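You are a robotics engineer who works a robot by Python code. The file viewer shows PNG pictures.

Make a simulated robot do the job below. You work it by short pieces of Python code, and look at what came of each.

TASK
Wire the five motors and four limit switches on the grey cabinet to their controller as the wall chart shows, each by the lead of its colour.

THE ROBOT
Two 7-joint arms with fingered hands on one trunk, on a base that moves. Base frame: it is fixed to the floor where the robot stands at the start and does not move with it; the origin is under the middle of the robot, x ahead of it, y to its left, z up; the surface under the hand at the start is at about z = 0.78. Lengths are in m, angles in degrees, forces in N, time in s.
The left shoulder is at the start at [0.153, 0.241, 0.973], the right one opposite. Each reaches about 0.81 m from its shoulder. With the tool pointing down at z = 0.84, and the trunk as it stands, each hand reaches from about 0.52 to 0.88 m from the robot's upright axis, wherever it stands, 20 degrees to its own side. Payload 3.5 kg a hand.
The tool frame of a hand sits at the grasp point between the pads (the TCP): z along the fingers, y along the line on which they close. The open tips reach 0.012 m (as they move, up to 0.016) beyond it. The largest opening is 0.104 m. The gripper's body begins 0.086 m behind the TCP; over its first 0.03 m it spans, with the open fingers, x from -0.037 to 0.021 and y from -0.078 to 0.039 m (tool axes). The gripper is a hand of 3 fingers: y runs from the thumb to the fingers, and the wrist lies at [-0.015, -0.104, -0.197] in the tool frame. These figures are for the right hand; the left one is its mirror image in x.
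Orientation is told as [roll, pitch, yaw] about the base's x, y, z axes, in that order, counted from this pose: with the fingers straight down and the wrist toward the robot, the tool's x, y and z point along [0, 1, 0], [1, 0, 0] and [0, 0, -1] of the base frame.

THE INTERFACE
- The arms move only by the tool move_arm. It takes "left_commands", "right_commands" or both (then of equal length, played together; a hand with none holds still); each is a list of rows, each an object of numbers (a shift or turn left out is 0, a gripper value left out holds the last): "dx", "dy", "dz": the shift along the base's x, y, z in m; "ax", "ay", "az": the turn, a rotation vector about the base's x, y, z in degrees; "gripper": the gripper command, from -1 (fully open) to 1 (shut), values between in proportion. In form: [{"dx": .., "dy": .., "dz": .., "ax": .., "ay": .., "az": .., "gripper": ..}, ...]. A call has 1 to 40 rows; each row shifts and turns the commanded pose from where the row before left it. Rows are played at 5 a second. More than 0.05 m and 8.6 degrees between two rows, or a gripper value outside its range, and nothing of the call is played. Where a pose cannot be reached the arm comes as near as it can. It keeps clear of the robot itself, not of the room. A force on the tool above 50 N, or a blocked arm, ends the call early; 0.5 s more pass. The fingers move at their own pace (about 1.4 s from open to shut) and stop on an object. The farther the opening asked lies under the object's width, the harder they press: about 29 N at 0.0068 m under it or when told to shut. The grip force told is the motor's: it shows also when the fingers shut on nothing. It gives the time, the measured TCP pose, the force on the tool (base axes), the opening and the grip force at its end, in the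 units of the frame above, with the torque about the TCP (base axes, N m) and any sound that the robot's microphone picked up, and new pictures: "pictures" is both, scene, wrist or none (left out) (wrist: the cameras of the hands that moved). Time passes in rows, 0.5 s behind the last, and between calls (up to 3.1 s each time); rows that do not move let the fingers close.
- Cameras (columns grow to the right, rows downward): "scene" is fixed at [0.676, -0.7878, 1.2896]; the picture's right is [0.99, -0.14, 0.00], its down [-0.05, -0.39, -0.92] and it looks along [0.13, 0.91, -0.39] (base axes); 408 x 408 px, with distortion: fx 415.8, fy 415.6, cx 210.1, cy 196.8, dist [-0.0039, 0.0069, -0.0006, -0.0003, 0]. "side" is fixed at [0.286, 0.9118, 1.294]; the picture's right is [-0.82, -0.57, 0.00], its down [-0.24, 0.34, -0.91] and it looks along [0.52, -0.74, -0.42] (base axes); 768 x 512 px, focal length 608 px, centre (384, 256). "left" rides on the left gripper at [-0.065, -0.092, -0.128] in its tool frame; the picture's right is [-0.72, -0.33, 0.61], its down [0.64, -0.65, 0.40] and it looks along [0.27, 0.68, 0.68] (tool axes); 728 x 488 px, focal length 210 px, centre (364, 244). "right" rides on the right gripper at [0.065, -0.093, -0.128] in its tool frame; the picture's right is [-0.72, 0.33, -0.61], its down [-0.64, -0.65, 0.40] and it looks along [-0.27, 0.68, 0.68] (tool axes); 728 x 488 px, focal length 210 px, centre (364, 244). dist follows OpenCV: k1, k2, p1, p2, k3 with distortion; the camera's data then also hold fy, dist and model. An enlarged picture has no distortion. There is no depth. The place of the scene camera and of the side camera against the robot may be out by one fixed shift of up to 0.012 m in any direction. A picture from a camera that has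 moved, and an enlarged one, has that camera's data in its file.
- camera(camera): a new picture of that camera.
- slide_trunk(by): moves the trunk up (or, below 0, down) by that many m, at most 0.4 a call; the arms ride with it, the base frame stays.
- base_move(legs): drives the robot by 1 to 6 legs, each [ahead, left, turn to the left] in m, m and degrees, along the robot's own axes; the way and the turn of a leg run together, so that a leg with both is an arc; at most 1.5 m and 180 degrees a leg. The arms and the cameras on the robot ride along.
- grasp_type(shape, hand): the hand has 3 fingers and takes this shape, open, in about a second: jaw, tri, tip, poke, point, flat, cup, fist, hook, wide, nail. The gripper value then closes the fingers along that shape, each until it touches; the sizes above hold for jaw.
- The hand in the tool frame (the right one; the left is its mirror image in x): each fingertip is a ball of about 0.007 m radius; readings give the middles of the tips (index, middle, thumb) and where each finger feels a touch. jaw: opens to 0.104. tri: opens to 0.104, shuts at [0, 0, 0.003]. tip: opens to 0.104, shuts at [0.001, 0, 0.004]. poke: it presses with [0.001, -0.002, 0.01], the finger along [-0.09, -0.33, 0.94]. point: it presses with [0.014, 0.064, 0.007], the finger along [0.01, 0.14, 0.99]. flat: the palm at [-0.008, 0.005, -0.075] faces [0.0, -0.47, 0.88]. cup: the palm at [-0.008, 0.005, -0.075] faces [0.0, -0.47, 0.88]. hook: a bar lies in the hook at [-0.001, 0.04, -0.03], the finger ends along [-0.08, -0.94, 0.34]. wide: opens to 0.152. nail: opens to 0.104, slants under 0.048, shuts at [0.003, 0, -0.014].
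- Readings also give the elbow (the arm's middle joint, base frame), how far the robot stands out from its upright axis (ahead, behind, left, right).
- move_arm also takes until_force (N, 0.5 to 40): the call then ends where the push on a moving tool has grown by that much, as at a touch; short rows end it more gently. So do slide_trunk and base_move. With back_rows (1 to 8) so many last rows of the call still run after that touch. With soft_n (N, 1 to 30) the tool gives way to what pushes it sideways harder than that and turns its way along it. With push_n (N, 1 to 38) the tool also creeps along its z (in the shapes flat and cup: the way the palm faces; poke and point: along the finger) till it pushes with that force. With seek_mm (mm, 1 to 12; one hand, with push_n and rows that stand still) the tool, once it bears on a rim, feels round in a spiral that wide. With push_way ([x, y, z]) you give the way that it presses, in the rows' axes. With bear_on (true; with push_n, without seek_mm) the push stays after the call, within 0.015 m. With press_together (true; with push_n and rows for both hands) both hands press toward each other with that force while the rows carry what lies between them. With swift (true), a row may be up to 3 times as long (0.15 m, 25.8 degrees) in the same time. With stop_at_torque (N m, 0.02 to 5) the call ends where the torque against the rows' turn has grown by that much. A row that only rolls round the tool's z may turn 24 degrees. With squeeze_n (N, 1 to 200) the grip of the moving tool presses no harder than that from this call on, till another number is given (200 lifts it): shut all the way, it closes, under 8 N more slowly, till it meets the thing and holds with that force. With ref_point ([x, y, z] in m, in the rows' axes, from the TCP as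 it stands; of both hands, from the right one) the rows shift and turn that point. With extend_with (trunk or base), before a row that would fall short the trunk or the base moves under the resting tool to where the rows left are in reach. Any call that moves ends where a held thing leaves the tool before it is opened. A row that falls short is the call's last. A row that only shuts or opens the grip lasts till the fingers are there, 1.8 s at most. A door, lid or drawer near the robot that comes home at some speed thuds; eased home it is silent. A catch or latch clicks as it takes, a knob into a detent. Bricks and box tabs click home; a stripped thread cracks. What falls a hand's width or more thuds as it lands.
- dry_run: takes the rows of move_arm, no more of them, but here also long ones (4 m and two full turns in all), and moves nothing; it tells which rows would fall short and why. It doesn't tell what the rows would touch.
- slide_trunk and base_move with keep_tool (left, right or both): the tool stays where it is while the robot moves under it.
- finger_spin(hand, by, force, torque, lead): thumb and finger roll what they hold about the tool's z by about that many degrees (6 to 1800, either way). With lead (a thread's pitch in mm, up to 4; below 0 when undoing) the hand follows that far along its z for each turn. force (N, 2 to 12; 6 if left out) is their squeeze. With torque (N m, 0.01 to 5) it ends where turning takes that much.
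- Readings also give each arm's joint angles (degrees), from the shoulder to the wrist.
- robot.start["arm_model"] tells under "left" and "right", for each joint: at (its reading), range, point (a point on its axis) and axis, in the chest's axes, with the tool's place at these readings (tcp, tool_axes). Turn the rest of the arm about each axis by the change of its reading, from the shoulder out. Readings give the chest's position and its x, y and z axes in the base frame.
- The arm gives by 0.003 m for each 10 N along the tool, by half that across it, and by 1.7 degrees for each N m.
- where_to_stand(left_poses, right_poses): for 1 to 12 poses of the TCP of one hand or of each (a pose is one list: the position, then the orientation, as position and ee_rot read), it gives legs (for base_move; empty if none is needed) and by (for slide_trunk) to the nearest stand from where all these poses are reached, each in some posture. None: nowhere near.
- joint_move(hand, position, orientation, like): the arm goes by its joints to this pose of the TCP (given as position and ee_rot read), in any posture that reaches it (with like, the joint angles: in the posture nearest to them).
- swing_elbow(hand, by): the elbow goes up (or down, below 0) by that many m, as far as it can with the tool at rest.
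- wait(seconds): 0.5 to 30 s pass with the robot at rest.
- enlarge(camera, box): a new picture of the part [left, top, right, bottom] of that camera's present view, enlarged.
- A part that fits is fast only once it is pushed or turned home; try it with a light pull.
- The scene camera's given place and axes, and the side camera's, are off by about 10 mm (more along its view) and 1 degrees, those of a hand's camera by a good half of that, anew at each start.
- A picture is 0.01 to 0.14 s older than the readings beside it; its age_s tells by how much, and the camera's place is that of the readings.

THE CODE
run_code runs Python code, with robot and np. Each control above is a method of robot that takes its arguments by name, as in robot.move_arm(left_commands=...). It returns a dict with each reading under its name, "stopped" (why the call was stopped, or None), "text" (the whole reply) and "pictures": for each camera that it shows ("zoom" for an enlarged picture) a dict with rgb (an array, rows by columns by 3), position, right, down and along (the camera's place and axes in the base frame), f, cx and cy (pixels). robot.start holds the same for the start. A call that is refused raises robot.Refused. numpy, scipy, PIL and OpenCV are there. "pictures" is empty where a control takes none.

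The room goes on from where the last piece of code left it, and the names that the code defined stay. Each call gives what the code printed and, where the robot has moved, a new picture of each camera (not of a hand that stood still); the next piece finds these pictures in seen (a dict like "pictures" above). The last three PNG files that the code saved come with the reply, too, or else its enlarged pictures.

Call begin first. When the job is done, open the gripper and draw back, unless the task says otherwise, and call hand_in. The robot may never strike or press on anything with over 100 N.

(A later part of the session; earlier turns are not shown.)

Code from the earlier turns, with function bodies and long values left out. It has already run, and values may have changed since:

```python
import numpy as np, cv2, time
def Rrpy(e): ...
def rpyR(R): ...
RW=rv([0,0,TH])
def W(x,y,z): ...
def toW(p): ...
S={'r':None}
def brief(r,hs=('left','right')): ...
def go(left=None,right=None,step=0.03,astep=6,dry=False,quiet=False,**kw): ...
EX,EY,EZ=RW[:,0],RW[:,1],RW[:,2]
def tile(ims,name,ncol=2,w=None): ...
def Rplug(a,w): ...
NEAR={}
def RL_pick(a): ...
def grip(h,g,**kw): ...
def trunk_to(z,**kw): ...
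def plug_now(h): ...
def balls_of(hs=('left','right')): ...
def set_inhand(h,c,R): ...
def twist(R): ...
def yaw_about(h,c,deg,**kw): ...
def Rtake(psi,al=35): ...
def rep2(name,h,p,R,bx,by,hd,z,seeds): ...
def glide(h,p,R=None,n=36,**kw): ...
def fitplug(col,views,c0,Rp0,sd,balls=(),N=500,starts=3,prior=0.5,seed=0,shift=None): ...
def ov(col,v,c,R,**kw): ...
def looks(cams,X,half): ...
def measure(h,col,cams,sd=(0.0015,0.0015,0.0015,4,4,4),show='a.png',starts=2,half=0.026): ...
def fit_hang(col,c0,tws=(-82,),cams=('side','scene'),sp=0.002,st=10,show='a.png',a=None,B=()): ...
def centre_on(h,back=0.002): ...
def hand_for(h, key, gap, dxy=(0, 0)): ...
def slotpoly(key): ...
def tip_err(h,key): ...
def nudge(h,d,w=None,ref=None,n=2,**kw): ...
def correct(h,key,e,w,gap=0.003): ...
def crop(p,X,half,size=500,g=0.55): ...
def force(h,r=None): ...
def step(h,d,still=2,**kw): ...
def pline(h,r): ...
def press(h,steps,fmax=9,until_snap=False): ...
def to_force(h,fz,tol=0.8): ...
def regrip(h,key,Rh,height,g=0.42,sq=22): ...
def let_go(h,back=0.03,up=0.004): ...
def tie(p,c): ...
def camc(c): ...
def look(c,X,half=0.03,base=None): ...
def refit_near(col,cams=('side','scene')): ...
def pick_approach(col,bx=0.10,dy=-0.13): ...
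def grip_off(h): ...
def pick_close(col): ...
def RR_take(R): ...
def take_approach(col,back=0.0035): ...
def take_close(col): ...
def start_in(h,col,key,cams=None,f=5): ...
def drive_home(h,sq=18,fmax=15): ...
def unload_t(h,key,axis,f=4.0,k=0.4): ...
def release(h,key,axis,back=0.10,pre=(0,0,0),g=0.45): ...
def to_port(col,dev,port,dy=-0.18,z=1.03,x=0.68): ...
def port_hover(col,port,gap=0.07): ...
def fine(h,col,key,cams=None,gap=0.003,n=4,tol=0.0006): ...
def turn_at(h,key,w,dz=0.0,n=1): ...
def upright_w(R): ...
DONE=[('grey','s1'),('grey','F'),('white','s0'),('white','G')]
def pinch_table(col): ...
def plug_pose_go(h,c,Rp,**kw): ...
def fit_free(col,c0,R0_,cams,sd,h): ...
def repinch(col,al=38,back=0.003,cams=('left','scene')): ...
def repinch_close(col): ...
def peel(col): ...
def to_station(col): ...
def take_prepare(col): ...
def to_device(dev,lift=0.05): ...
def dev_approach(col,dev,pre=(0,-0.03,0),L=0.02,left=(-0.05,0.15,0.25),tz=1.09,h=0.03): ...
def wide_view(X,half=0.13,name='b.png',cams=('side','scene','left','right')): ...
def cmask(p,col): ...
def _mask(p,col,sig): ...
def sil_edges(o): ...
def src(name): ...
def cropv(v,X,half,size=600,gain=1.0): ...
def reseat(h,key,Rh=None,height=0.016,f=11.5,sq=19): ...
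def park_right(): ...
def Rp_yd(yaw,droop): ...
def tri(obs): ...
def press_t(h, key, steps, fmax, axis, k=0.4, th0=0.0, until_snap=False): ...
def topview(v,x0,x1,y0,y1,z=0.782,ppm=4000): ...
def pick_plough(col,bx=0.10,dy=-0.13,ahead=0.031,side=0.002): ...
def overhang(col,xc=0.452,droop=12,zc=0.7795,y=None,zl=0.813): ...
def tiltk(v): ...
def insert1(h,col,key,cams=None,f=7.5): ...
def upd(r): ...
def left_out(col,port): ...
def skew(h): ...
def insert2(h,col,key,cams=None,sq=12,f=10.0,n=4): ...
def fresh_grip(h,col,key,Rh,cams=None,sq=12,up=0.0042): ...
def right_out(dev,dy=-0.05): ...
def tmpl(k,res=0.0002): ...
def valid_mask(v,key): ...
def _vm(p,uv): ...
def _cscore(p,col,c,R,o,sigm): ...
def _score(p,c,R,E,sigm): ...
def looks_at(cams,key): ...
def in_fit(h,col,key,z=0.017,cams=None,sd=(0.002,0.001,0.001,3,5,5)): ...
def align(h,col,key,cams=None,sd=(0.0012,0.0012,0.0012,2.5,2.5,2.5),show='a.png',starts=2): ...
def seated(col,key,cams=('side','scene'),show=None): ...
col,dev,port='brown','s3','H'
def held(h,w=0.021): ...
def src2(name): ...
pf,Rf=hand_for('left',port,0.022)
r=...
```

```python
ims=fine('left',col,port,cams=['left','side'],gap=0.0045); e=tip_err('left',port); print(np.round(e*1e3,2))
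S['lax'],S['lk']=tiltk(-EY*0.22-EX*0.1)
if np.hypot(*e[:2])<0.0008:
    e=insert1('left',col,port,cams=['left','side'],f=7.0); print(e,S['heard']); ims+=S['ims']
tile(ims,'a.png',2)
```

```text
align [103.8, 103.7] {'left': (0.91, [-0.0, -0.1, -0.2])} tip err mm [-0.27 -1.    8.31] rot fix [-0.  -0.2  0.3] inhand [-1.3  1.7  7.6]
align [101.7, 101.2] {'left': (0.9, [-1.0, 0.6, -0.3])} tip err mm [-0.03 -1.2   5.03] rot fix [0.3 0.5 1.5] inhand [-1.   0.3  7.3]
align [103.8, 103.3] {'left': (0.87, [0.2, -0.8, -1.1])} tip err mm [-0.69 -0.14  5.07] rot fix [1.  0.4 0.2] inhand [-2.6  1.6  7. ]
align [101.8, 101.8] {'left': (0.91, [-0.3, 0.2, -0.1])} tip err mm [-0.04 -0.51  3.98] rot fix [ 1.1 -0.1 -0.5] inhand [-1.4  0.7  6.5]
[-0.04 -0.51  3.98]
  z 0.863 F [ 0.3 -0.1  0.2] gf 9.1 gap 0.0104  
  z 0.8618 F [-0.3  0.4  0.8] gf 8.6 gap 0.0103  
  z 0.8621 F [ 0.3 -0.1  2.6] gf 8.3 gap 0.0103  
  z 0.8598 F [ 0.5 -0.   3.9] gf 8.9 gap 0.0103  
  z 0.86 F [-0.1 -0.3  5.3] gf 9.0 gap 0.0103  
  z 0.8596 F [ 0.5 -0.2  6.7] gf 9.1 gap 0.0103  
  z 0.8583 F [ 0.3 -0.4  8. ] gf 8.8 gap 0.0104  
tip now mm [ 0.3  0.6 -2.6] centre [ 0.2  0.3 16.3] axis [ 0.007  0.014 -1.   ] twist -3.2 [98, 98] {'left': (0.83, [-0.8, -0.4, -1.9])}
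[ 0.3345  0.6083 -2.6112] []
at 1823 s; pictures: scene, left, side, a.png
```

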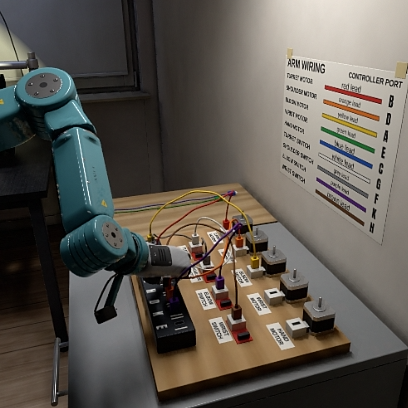

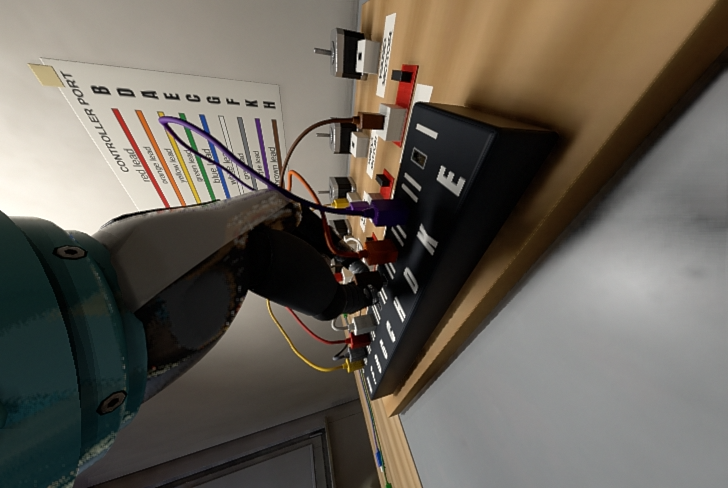

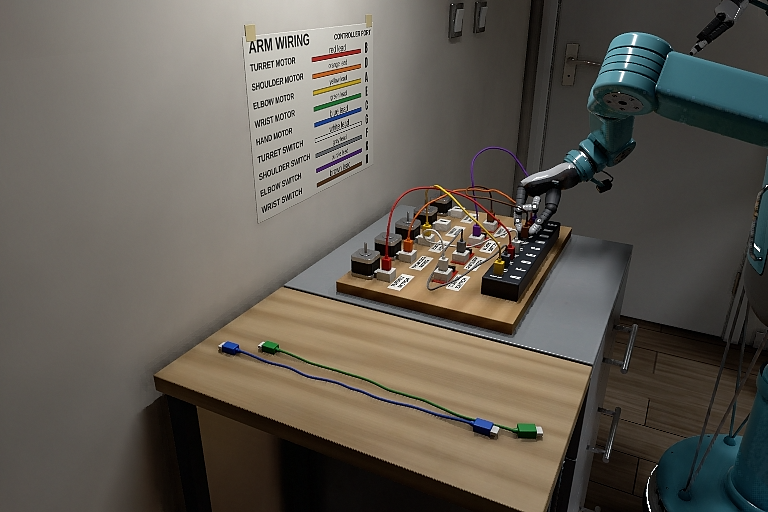

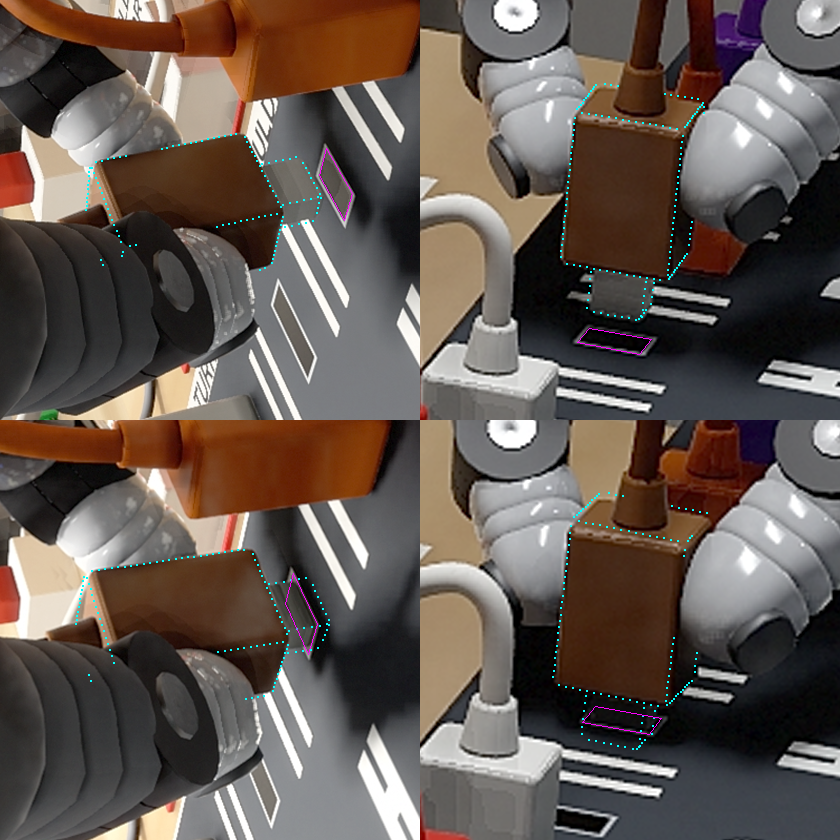

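```python
e=insert2('left',col,port,cams=['left','side'],sq=11,f=9.2); print(e,S['ok']); tile(S['ims'][-4:],'a.png',2)
```

```text
left tips [[0.0003, 0.013, 0.0032], [0.0078, -0.0029, -0.0591], [0.0018, -0.011, 0.0028]] gap 0.0105 gf 11.3 F [0.5, -0.7, 8.6] {'left_touch': [[-0.0002, 0.0097, 0.0035], None, [0.0015, -0.0058, 0.0032]]}
  z 0.8573 F [ 0.5 -0.5  8. ] gf 11.2 gap 0.0112  
  z 0.8557 F [ 0.8 -0.8 10.1] gf 11.5 gap 0.011  
tip now mm [ 0.2  0.3 -3. ] centre [ 1.   0.2 15.9] axis [-0.045  0.006 -0.999] twist -5.6 [93, 93] {'left': (0.9, [-0.3, -0.1, -0.7])}
upright [-0.2 -2.6  0. ]
  z 0.8557 F [ 0.3 -0.2  9. ] gf 11.4 gap 0.011  
  z 0.8556 F [ 1.1 -0.5  9.4] gf 11.3 gap 0.0111  
  z 0.8565 F [ 0.8 -0.6 10.3] gf 11.5 gap 0.0111  
tip now mm [ 0.3  0.7 -3.1] centre [ 0.9  0.1 15.8] axis [-0.036  0.033 -0.999] twist -2.6 [92, 92] {'left': (0.79, [0.5, -1.3, -1.9])}
upright [-1.8 -2.1  0. ]
  z 0.8551 F [ 0.8 -0.2 11.1] gf 10.4 gap 0.0113  
  z 0.8552 F [ 0.2 -0.4  8.4] gf 11.3 gap 0.0113  
  z 0.8549 F [ 0.6 -0.3 10.7] gf 11.2 gap 0.0114  
tip now mm [ 0.2  0.6 -3.5] centre [ 0.3  0.4 15.4] axis [-0.008  0.013 -1.   ] twist -1.8 [91, 91] {'left': (0.85, [-0.3, -0.4, -1.4])}
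  z 0.8546 F [ 0.2 -0.7 10.7] gf 10.8 gap 0.0114  
  z 0.8533 F [ 0.1 -1.1 10.6] gf 11.2 gap 0.0115  
  z 0.8531 F [ 0.9 -0.5 10.3] gf 11.0 gap 0.0115  
  z 0.8545 F [ 0.6 -0.9 10. ] gf 11.0 gap 0.0115  
  z 0.8546 F [ 0.3 -1.6  8.7] gf 10.8 gap 0.0115  
  z 0.8525 F [ 0.4 -1.1  9.8] gf 11.6 gap 0.0115  
tip now mm [-0.1  0.3 -4.6] centre [ 0.5  0.8 14.2] axis [-0.033 -0.024 -0.999] twist -1.5 [90, 90] {'left': (0.89, [-0.3, 0.1, -0.4])}
upright [ 1.4 -1.8  0. ]
  z 0.8521 F [ 0.4 -0.8  9.8] gf 11.1 gap 0.0115  
  z 0.8521 F [ 0.1 -1.3  9.1] gf 11.1 gap 0.0115  
heard False
tips [[12.3, -1.5, 14.7], [-12.7, 1.4, 14.6]]
[-0.1078  0.3307 -4.6446] False
at 1835 s; pictures: scene, left, side, a.png
```

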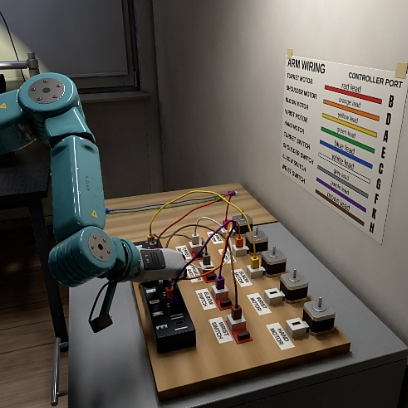

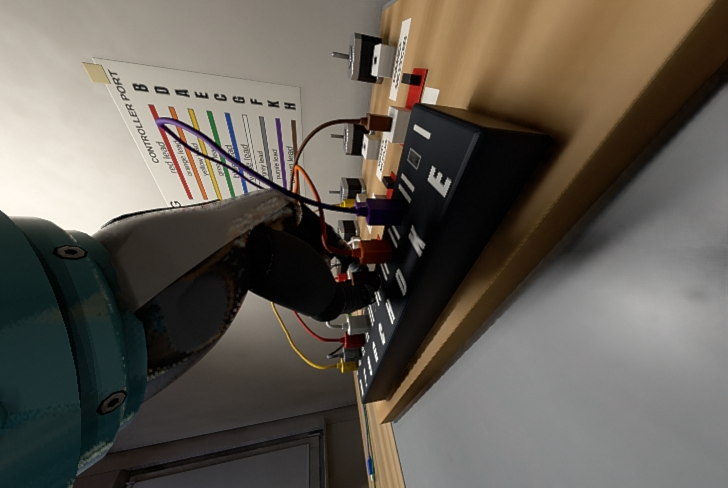

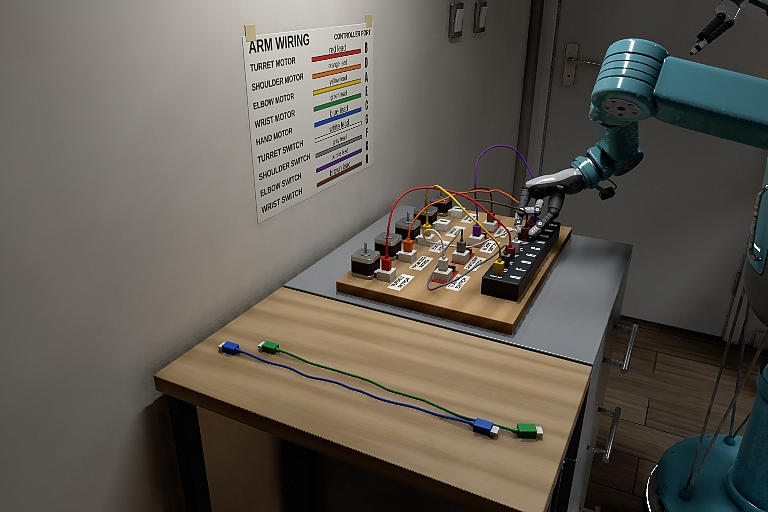

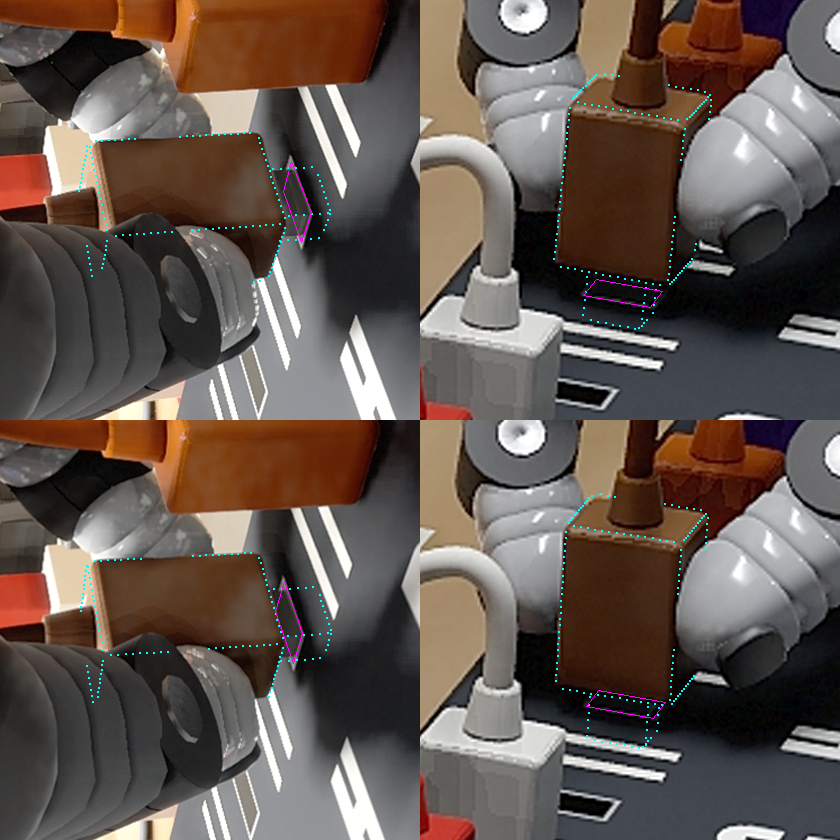

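```python
brief(S['r'],['left'])
e=insert2('left',col,port,cams=['left','side'],sq=12,f=10.0,n=2); print(e,S['ok']); tile(S['ims'][-4:],'a.png',2); brief(S['r'],['left'])
```

```text
left W [ 0.6567 -0.2286  0.8521] rpyW [40.4 -7.9 -1.5] F [0.4, -1.2, 8.3] gap 0.0115 gf 11.1 q [119.3, 12.7, -126.4, 110.9, 51.5, -97.0, 91.0] elbW [ 0.51 -0.11  1.16]
left tips [[-0.0003, 0.0144, 0.0032], [0.0078, -0.0029, -0.0591], [0.0036, -0.0105, 0.0021]] gap 0.0114 gf 11.5 F [1.0, -0.9, 8.1] {'left_touch': [[-0.0001, 0.0098, 0.0043], None, [0.0028, -0.0043, 0.0023]]}
  z 0.8524 F [ 0.5 -1.   9.9] gf 12.0 gap 0.0096  
   << heard snap >>
  z 0.8502 F [ 0.4 -1.3  9.6] gf 12.1 gap 0.0095 snap 
heard True
  z 0.849 F [-0.  -1.4 11.2] gf 12.2 gap 0.0095  
tip now mm [ 0.2  0.7 -7.6] centre [ 0.1  0.7 11.3] axis [ 0.006  0.005 -1.   ] twist -1.3 [81, 81] {'left': (0.64, [0.5, -0.4, 0.1])}
tips [[10.9, -2.4, 9.7], [-14.2, 0.5, 11.4]]
[ 0.1911  0.7495 -7.5739] True
left W [ 0.6553 -0.2295  0.849 ] rpyW [40.4 -8.2 -1.4] F [0.5, -2.1, 11.3] gap 0.0095 gf 12.2 q [118.9, 12.6, -126.5, 110.8, 51.1, -97.1, 91.3] elbW [ 0.51 -0.11  1.15]
at 1837 s; pictures: scene, side, a.png
```

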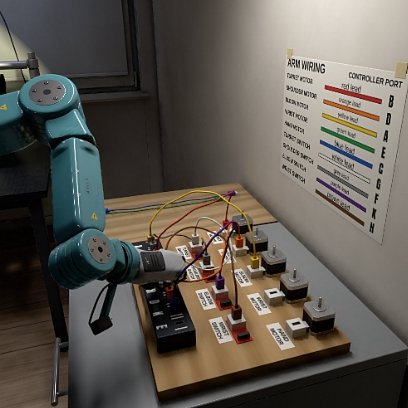

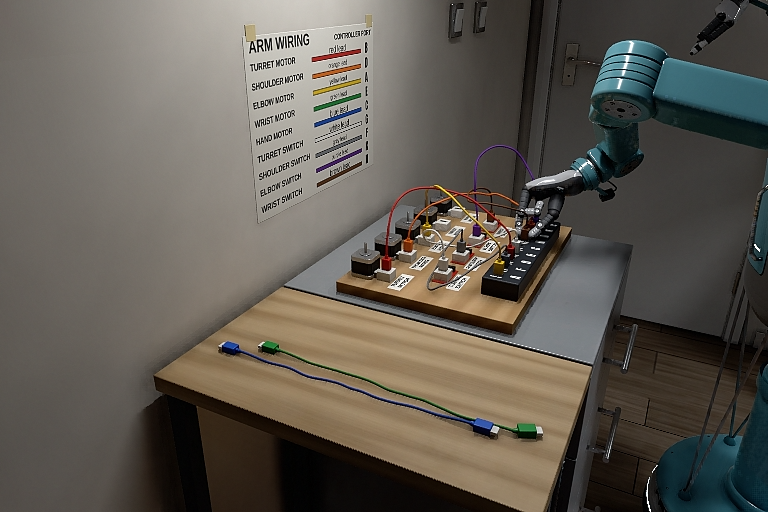

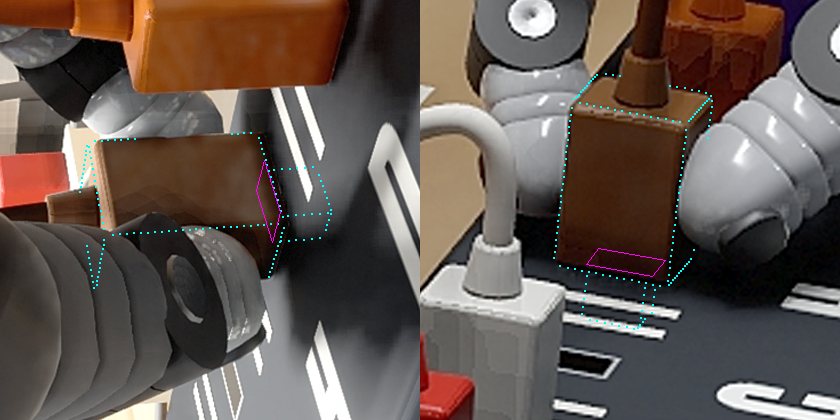

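```python
left_out(col,port); DONE.append((col,port)); ims=[]
for c_,k_ in [('brown','H'),('orange','D'),('purple','K')]: ims+=seated(c_,k_)
tile(ims,'a.png',4)
```

```text
z 0.8489 F [ 1.9 -1.9  5.2] gf 12.1 gap 0.0089  
  z 0.8493 F [ 0.4 -2.8  2.6] gf 12.5 gap 0.0074  
left tips [[0.0, 0.0183, 0.0039], [0.0091, -0.0045, -0.047], [0.001, -0.0189, 0.003]] gap 0.0192 gf 0.0 F [0.1, 0.5, 0.0] {}
left W [ 0.5597 -0.1939  1.1209] rpyW [14.9  0.1  0. ] F [-0.4, 0.9, -0.1] gap 0.0189 gf 0.0 q [155.9, 43.7, -99.9, 120.0, 96.0, -96.5, 65.8] elbW [0.37 0.03 1.27]
seat brown H centre-socket mm [ 0.   -0.37 10.66] proud -0.24 rot [ 2.4 -1.3  1.4] score 71
seat orange D centre-socket mm [-0.02  0.37 10.74] proud -0.16 rot [ 0.4  0.2 -0.6] score 100
seat purple K centre-socket mm [-0.13 -0.08 10.78] proud -0.12 rot [ 1.1 -0.3 -0.1] score 114
at 1852 s; pictures: scene, left, side, a.png
```

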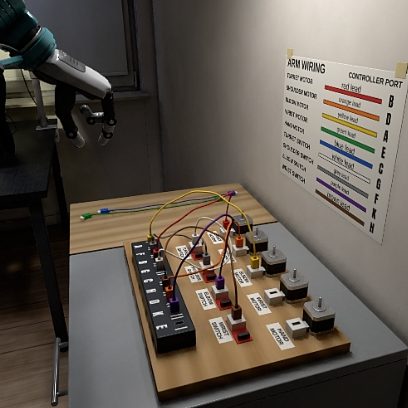

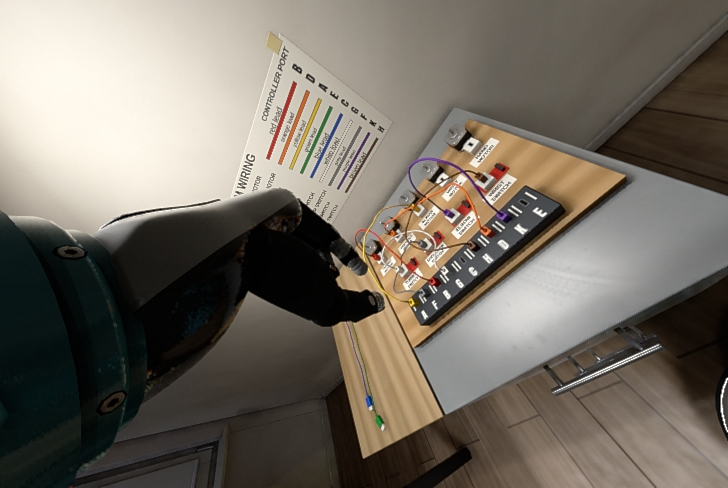

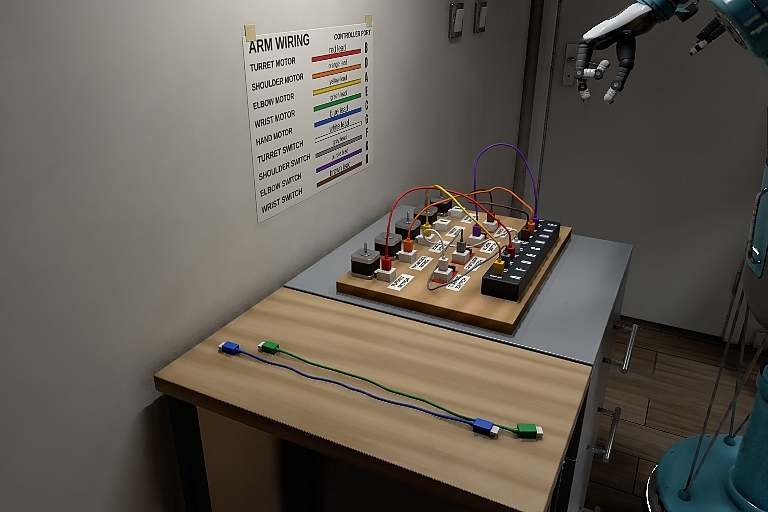

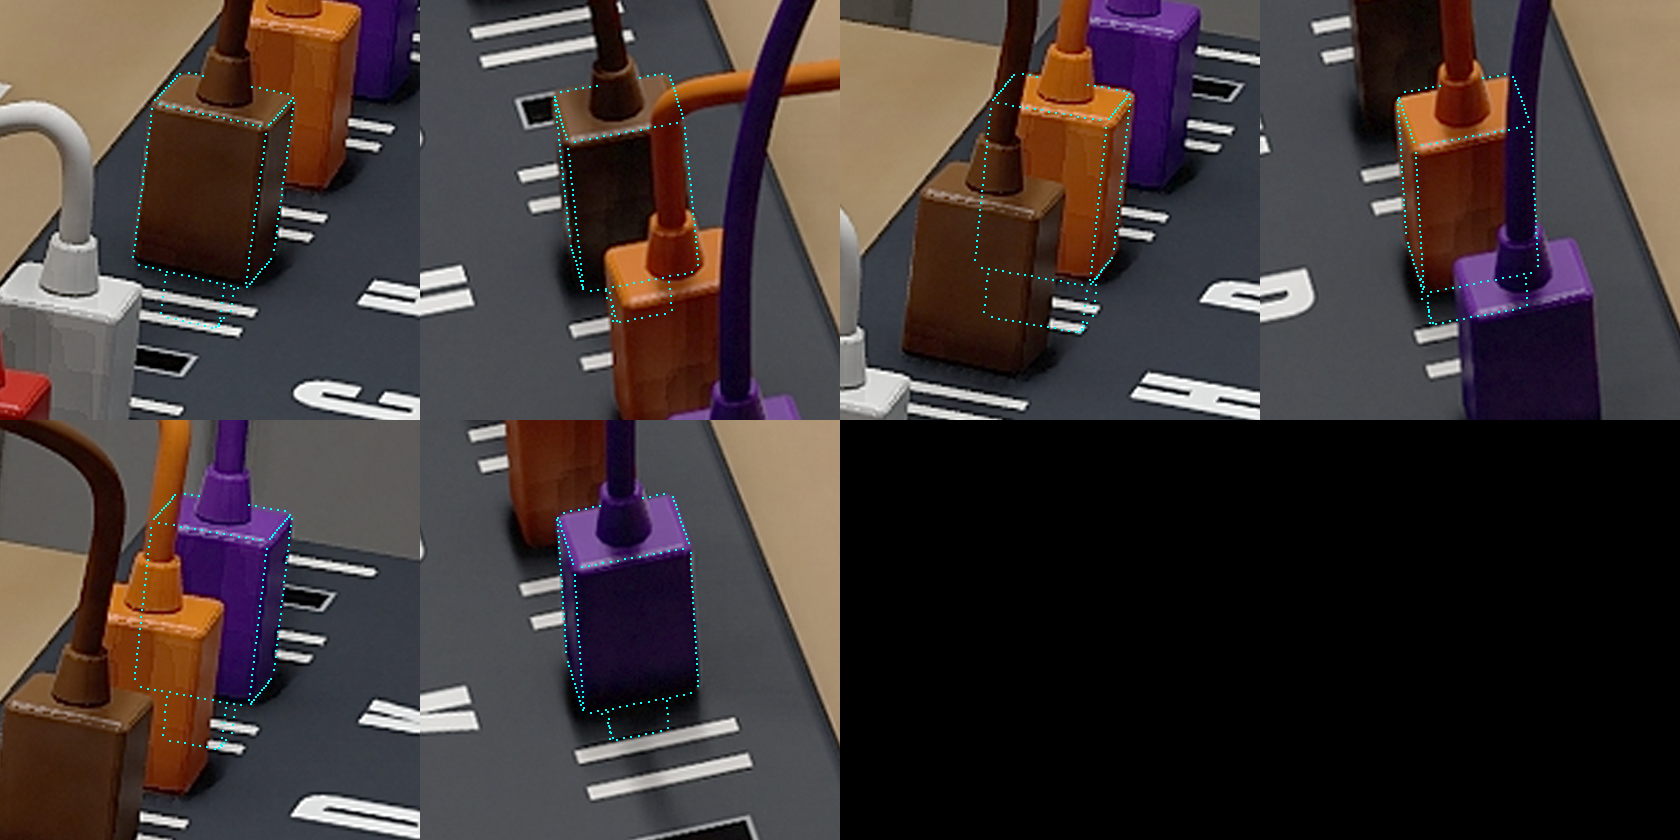

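```python
col='green'; dev='m3'; port='E'
for n in ['refit_near','pick_approach','pinch_table','overhang','repinch','repinch_close','peel','to_station','pick_plough','topview']: src2(n)
o=refit_near(col)
```

```text
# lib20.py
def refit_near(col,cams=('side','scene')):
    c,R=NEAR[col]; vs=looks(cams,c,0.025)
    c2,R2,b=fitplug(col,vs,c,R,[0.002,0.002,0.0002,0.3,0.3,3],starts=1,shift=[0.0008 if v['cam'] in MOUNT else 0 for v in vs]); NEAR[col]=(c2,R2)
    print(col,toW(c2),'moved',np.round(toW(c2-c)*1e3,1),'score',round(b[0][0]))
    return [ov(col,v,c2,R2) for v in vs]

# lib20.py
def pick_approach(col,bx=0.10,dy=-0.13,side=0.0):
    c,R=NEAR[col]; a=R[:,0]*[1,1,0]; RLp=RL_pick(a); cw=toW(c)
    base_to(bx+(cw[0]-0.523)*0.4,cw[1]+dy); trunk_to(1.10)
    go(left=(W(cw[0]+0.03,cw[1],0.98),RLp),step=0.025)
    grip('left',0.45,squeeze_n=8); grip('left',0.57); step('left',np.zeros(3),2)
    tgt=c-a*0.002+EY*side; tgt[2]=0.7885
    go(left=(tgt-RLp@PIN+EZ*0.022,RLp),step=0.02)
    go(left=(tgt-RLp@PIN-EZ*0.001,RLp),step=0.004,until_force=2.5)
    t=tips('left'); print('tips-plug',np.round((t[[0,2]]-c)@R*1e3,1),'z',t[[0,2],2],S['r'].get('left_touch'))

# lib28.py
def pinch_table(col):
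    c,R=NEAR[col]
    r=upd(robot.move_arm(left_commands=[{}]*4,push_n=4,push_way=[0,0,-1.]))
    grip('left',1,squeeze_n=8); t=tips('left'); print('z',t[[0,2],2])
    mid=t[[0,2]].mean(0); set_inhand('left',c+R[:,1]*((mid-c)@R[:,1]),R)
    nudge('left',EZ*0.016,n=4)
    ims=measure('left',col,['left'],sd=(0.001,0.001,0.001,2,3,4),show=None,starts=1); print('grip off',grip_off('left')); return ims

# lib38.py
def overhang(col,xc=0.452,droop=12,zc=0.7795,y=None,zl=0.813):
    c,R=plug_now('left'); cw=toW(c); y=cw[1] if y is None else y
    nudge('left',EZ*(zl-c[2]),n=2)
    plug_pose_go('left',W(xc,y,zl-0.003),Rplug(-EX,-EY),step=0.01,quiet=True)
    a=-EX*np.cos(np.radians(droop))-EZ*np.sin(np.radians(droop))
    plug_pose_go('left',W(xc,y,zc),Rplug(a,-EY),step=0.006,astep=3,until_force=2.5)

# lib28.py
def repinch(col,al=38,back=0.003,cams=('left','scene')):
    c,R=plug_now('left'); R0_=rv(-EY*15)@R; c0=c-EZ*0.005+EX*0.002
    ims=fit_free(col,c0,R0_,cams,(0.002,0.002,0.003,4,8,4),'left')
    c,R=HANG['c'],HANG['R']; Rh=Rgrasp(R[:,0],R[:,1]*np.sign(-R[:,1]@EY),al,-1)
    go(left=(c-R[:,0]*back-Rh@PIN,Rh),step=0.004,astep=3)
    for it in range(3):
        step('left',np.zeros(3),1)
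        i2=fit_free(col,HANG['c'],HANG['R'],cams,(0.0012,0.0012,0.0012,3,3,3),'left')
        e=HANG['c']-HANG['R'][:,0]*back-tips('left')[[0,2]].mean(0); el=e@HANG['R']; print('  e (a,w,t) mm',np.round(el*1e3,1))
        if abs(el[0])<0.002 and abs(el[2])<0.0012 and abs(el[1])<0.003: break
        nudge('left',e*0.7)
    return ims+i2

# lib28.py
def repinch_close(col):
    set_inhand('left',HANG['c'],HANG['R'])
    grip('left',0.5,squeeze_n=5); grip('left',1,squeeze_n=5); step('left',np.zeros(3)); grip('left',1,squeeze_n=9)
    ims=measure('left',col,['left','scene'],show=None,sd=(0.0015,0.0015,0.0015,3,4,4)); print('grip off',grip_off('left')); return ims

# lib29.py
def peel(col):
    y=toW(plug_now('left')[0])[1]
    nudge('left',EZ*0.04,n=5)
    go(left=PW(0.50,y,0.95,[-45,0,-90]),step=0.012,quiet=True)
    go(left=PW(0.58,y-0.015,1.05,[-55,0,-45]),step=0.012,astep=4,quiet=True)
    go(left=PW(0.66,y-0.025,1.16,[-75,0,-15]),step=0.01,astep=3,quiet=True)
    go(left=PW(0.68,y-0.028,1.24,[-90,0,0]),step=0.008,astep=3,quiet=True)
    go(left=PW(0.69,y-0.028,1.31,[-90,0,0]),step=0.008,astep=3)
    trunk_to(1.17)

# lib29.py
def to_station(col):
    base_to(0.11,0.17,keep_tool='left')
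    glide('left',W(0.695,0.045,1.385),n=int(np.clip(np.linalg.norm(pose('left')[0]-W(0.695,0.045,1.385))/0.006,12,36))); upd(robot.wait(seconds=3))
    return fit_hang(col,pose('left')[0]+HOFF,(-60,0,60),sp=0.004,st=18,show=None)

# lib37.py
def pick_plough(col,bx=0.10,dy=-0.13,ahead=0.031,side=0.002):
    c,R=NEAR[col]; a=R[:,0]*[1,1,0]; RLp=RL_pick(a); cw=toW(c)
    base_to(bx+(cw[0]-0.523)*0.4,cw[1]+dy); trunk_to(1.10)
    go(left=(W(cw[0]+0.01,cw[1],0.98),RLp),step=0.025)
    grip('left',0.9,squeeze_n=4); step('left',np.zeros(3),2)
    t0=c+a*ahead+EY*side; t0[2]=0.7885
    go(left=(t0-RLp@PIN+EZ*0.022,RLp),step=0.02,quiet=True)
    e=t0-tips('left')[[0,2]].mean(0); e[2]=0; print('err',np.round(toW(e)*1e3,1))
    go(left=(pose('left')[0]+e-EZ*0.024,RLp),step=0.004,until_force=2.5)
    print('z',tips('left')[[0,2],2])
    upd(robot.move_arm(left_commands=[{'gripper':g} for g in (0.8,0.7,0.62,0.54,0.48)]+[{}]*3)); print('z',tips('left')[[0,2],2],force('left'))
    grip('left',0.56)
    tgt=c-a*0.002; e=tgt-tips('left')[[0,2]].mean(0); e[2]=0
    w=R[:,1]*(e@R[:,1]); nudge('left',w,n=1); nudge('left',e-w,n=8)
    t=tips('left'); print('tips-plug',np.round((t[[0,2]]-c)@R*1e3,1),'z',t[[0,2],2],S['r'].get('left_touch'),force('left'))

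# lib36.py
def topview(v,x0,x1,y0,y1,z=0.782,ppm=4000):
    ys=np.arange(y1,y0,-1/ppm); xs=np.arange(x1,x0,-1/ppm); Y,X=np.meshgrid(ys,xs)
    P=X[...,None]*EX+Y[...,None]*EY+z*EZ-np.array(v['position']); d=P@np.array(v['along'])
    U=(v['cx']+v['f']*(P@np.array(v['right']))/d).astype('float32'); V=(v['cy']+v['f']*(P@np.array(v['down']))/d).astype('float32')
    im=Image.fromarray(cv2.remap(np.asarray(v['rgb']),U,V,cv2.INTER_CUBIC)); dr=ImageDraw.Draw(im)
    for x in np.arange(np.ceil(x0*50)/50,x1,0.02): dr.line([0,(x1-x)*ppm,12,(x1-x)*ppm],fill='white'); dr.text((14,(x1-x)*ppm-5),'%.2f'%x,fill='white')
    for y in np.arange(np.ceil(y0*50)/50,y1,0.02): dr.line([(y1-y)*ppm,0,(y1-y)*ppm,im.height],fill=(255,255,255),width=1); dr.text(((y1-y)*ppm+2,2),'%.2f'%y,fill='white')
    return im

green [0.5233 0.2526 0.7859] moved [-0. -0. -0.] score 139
at 1852 s; pictures: 3195_zoom.png, 3197_zoom.png
```

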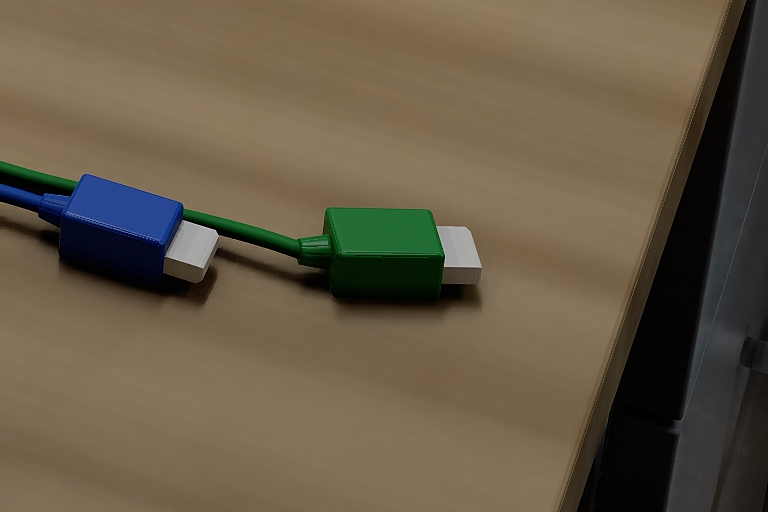

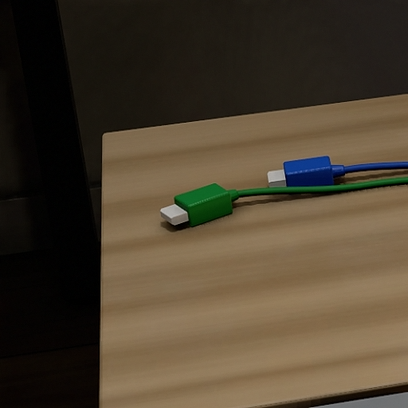

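```python
print(np.round(toW(NEAR[col][1][:,0]),3), np.round(rpyR(RW.T@RL_pick(NEAR[col][1][:,0]*[1,1,0])),1))
pick_approach(col)
```

```text
[-0.901 -0.434  0.008] [-45.    0.  -64.3]
base [ 0.1037  0.1359 -0.6   ] None
left W [0.5523 0.2523 0.9798] rpyW [-45.1  -0.2 -64.3] F [-0.4, 0.0, -0.4] gap 0.0189 gf 0.0 q [106.1, 50.9, -88.3, 94.8, 143.3, -70.0, -12.5] elbW [0.42 0.59 1.09]
left tips [[0.0004, 0.0209, 0.0038], [0.0085, -0.0032, -0.0466], [0.0005, -0.0222, 0.0028]] gap 0.0254 gf 0.1 F [-0.1, 1.0, 0.5] {}
left tips [[-0.0004, 0.0179, 0.0033], [0.0091, -0.0038, -0.0473], [0.0, -0.0191, 0.0033]] gap 0.0254 gf 0.0 F [1.1, -0.5, -0.2] {}
left W [0.5265 0.256  0.8123] rpyW [-45.1   0.  -64.2] F [0.6, -1.0, 0.7] gap 0.0254 gf 0.1 q [86.3, 51.1, -93.3, 94.7, 136.4, -57.8, -28.4] elbW [0.41 0.59 1.02]
left W [0.528  0.2528 0.7913] rpyW [-45.1   0.1 -64.4] F [0.9, 0.6, 3.0] gap 0.0254 gf 0.7 q [85.4, 49.5, -95.4, 92.2, 137.4, -56.4, -31.5] elbW [0.42 0.58 1.02]
tips-plug [[ -1.6  19.7   3.3]
 [ -2.3 -17.5   3.7]] z [0.7892 0.7896] [None, None, [0.0052, -0.0206, 0.0116]]
at 1865 s; pictures: scene, right, left, side
```

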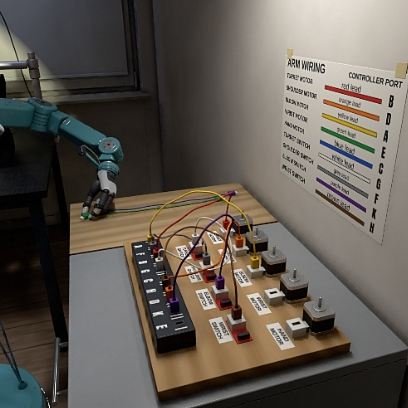

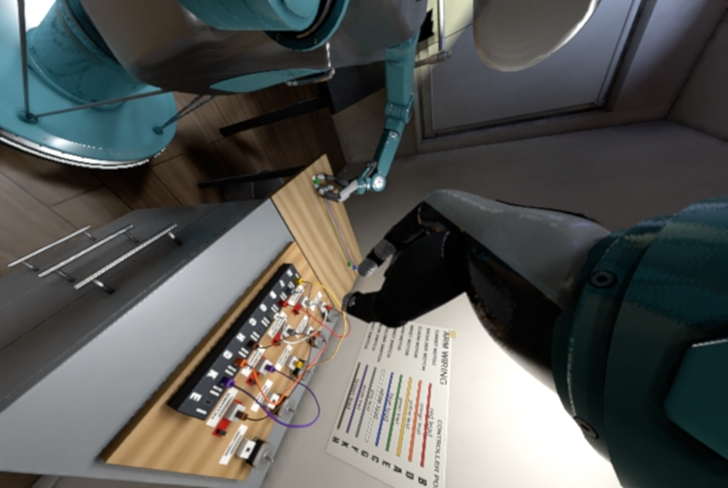

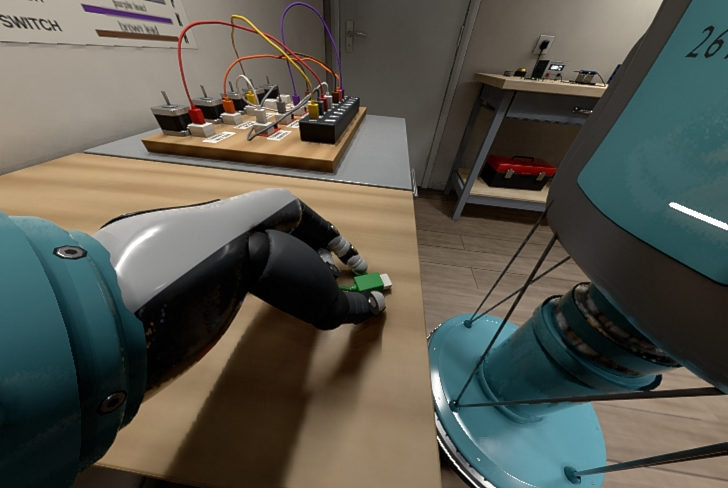

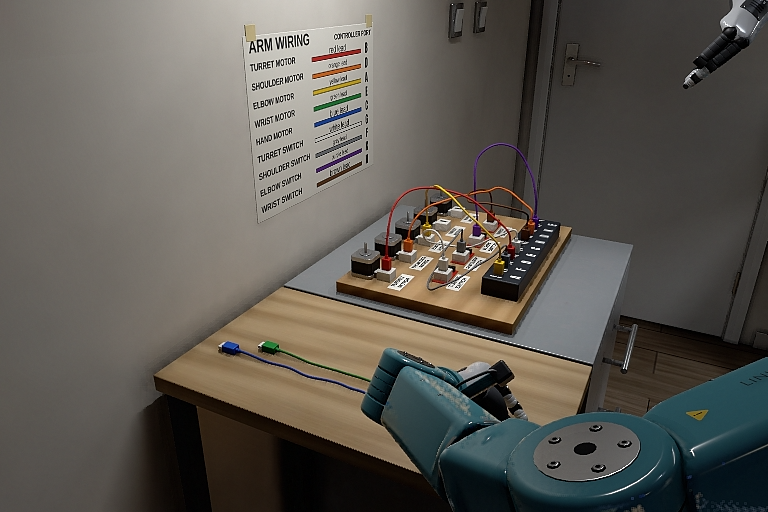

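```python
ims=pinch_table(col); print(held('left')); tile(ims,'a.png',2)
```

```text
left tips [[-0.0004, 0.0133, 0.0053], [0.0091, -0.0038, -0.0473], [-0.0012, -0.0142, 0.0029]] gap 0.0101 gf 0.9 F [2.5, -0.9, 8.1] {'left_touch': [[0.0043, 0.0138, 0.0111], None, [0.0018, -0.0129, 0.0081]]}
z [0.788  0.7903]
fit [56.3] d [ 0.2  0.5 -0.5 -0.  -1.1 -3.2] alt [ 0.2  0.5 -0.5 -0.  -1.1 -3.2] inhand mm [1.  0.1 7.6] alpha -46.6 ay -3.1 shifts {}
grip off [-1.1 -1.3  4. ]
True
at 1869 s; pictures: scene, left, side, a.png
```

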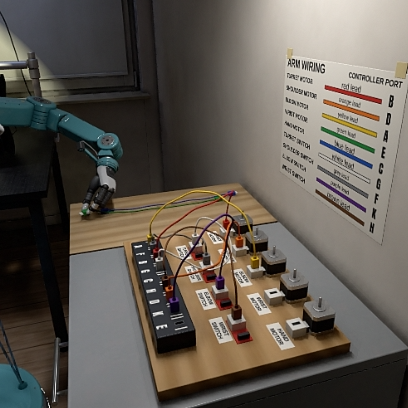

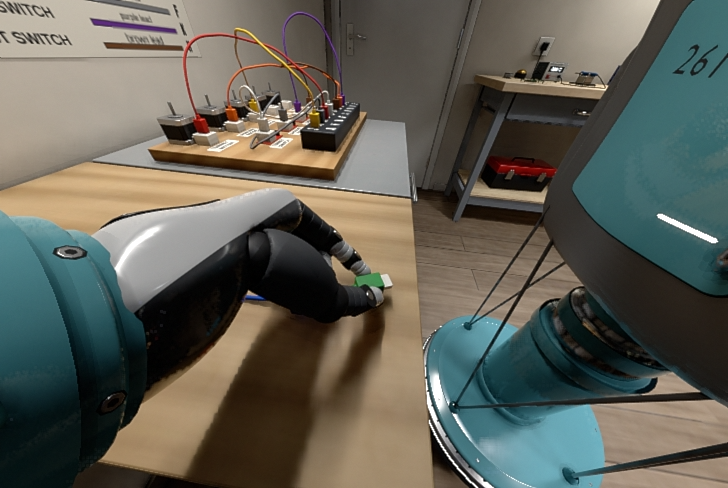

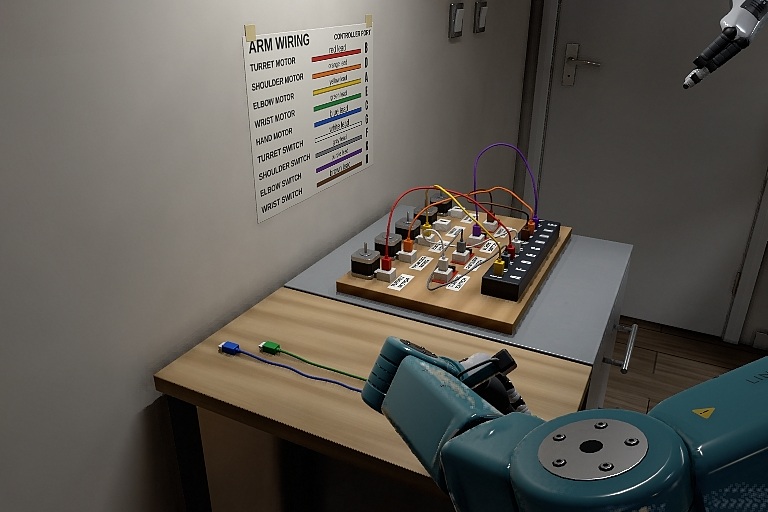

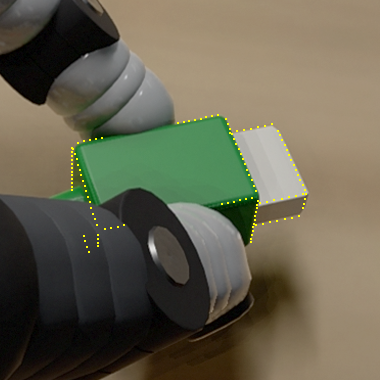

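```python
overhang(col,y=0.225); print(held('left'))
grip('left',0.3); step('left',np.zeros(3),4)
ims=repinch(col,al=35); tile(ims,'a.png',4)
```

```text
left W [0.4547 0.2244 0.7878] rpyW [-31.4  -0.7 -87. ] F [0.0, -0.4, 0.7] gap 0.0096 gf 3.6 q [88.5, 46.6, -97.9, 108.9, 121.5, -55.3, -32.0] elbW [0.43 0.57 1.02]
True
left tips [[-0.0002, 0.0264, 0.0045], [0.0095, -0.0043, -0.0486], [0.0002, -0.0266, 0.0034]] gap 0.0329 gf 0.1 F [0.4, -0.2, -0.1] {}
free [0.4538 0.2246 0.7692] axis [-0.86 -0.07 -0.5 ] w [ 0.09 -1.   -0.02] [113, 113] {'scene': [-1.0, 0.0, 0.2]}
left W [0.4564 0.2266 0.7737] rpyW [-25.    1.3 -84.8] F [-1.3, -1.1, -0.4] gap 0.033 gf 0.0 q [91.4, 47.7, -102.4, 113.7, 112.9, -48.5, -26.6] elbW [0.43 0.57 1.03]
free [0.453  0.2243 0.768 ] axis [-0.86 -0.07 -0.51] w [ 0.09 -1.   -0.01] [134, 134] {'scene': [-0.3, 0.7, 1.5]}
  e (a,w,t) mm [-0.4  2.2 -0.8]
at 1878 s; pictures: scene, left, side, a.png
```

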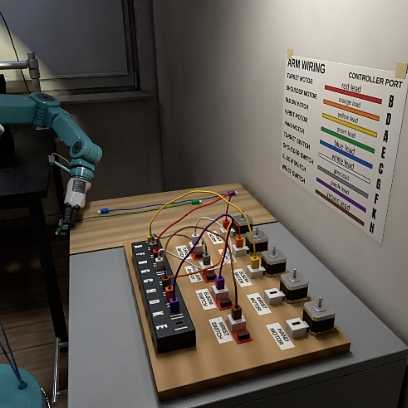

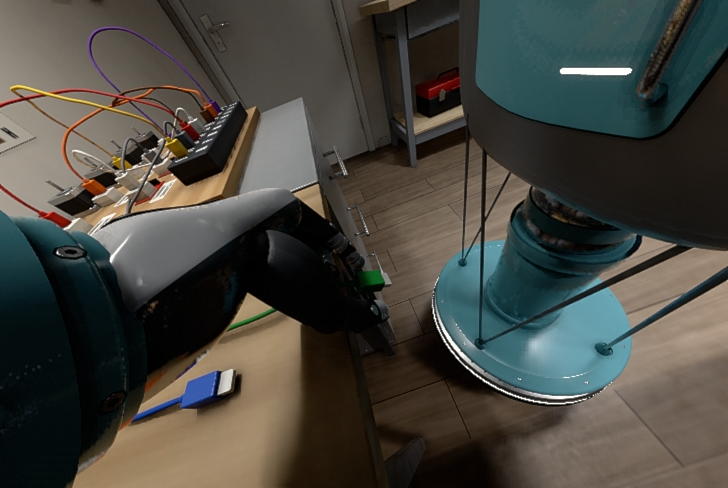

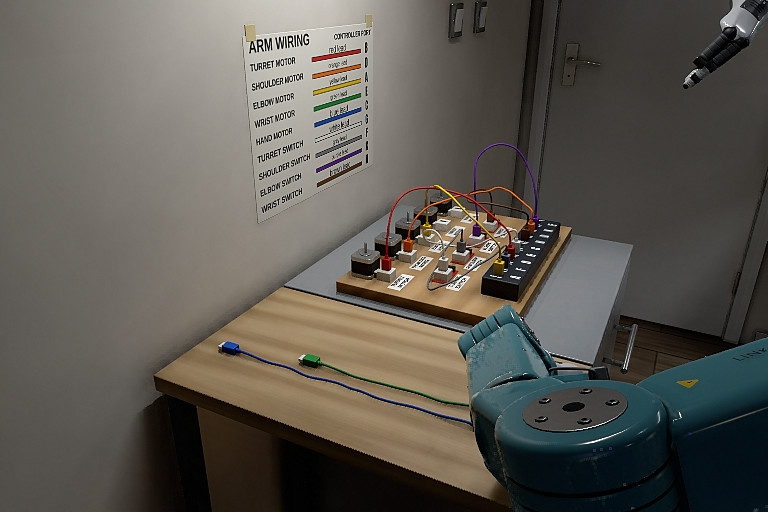

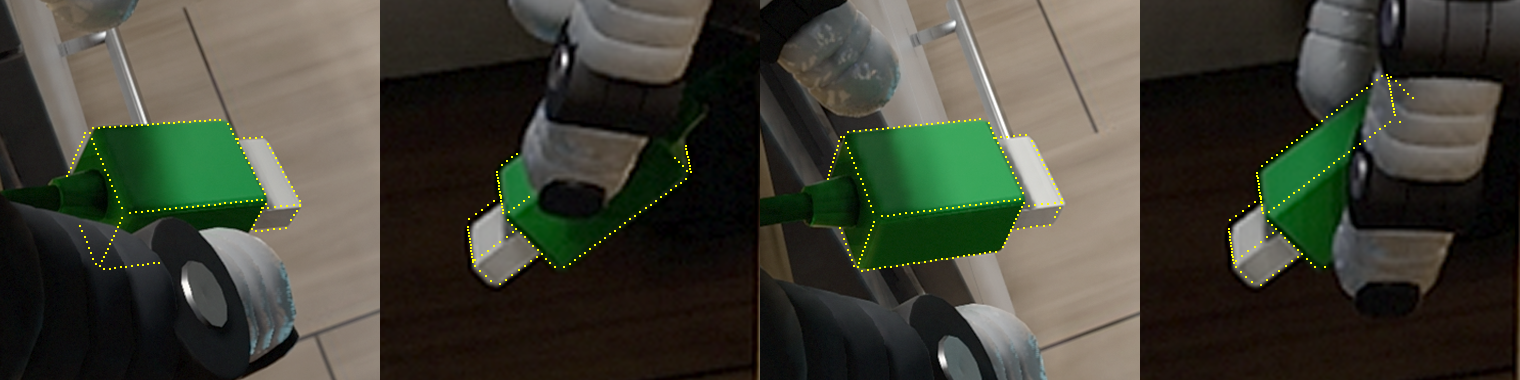

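```python
ims=repinch_close(col); print(held('left')); tile(ims,'a.png',2)
```

```text
left tips [[-0.0001, 0.018, 0.0039], [0.0095, -0.0043, -0.0486], [-0.0001, -0.0216, 0.0028]] gap 0.0243 gf 0.1 F [-0.4, 0.5, 0.3] {}
left tips [[-0.0012, 0.0116, 0.0043], [0.0084, -0.0043, -0.0491], [-0.0003, -0.0136, 0.003]] gap 0.0119 gf 5.0 F [0.6, 0.5, -0.5] {'left_touch': [[-0.0002, 0.0066, 0.0041], None, [-0.0001, -0.0084, 0.0032]]}
left tips [[-0.0025, 0.0115, 0.0041], [0.0088, -0.0021, -0.0585], [0.0001, -0.013, 0.0034]] gap 0.0077 gf 9.1 F [-0.5, 0.2, 0.4] {'left_touch': [[-0.0011, 0.0077, 0.0035], None, [-0.0012, -0.007, 0.0026]]}
fit [99.9, 99.8] d [ 0.  -1.5  0.8 -1.2  1.  -4.4] alt [ 0.  -1.5  0.8 -1.2  1.1 -4.4] inhand mm [-1.5  0.6  6.1] alpha -33.3 ay -4.1 shifts {'scene': [-0.2, 0.3, 0.6]}
grip off [-2.  -1.5  1.1]
True
at 1882 s; pictures: scene, left, side, a.png
```

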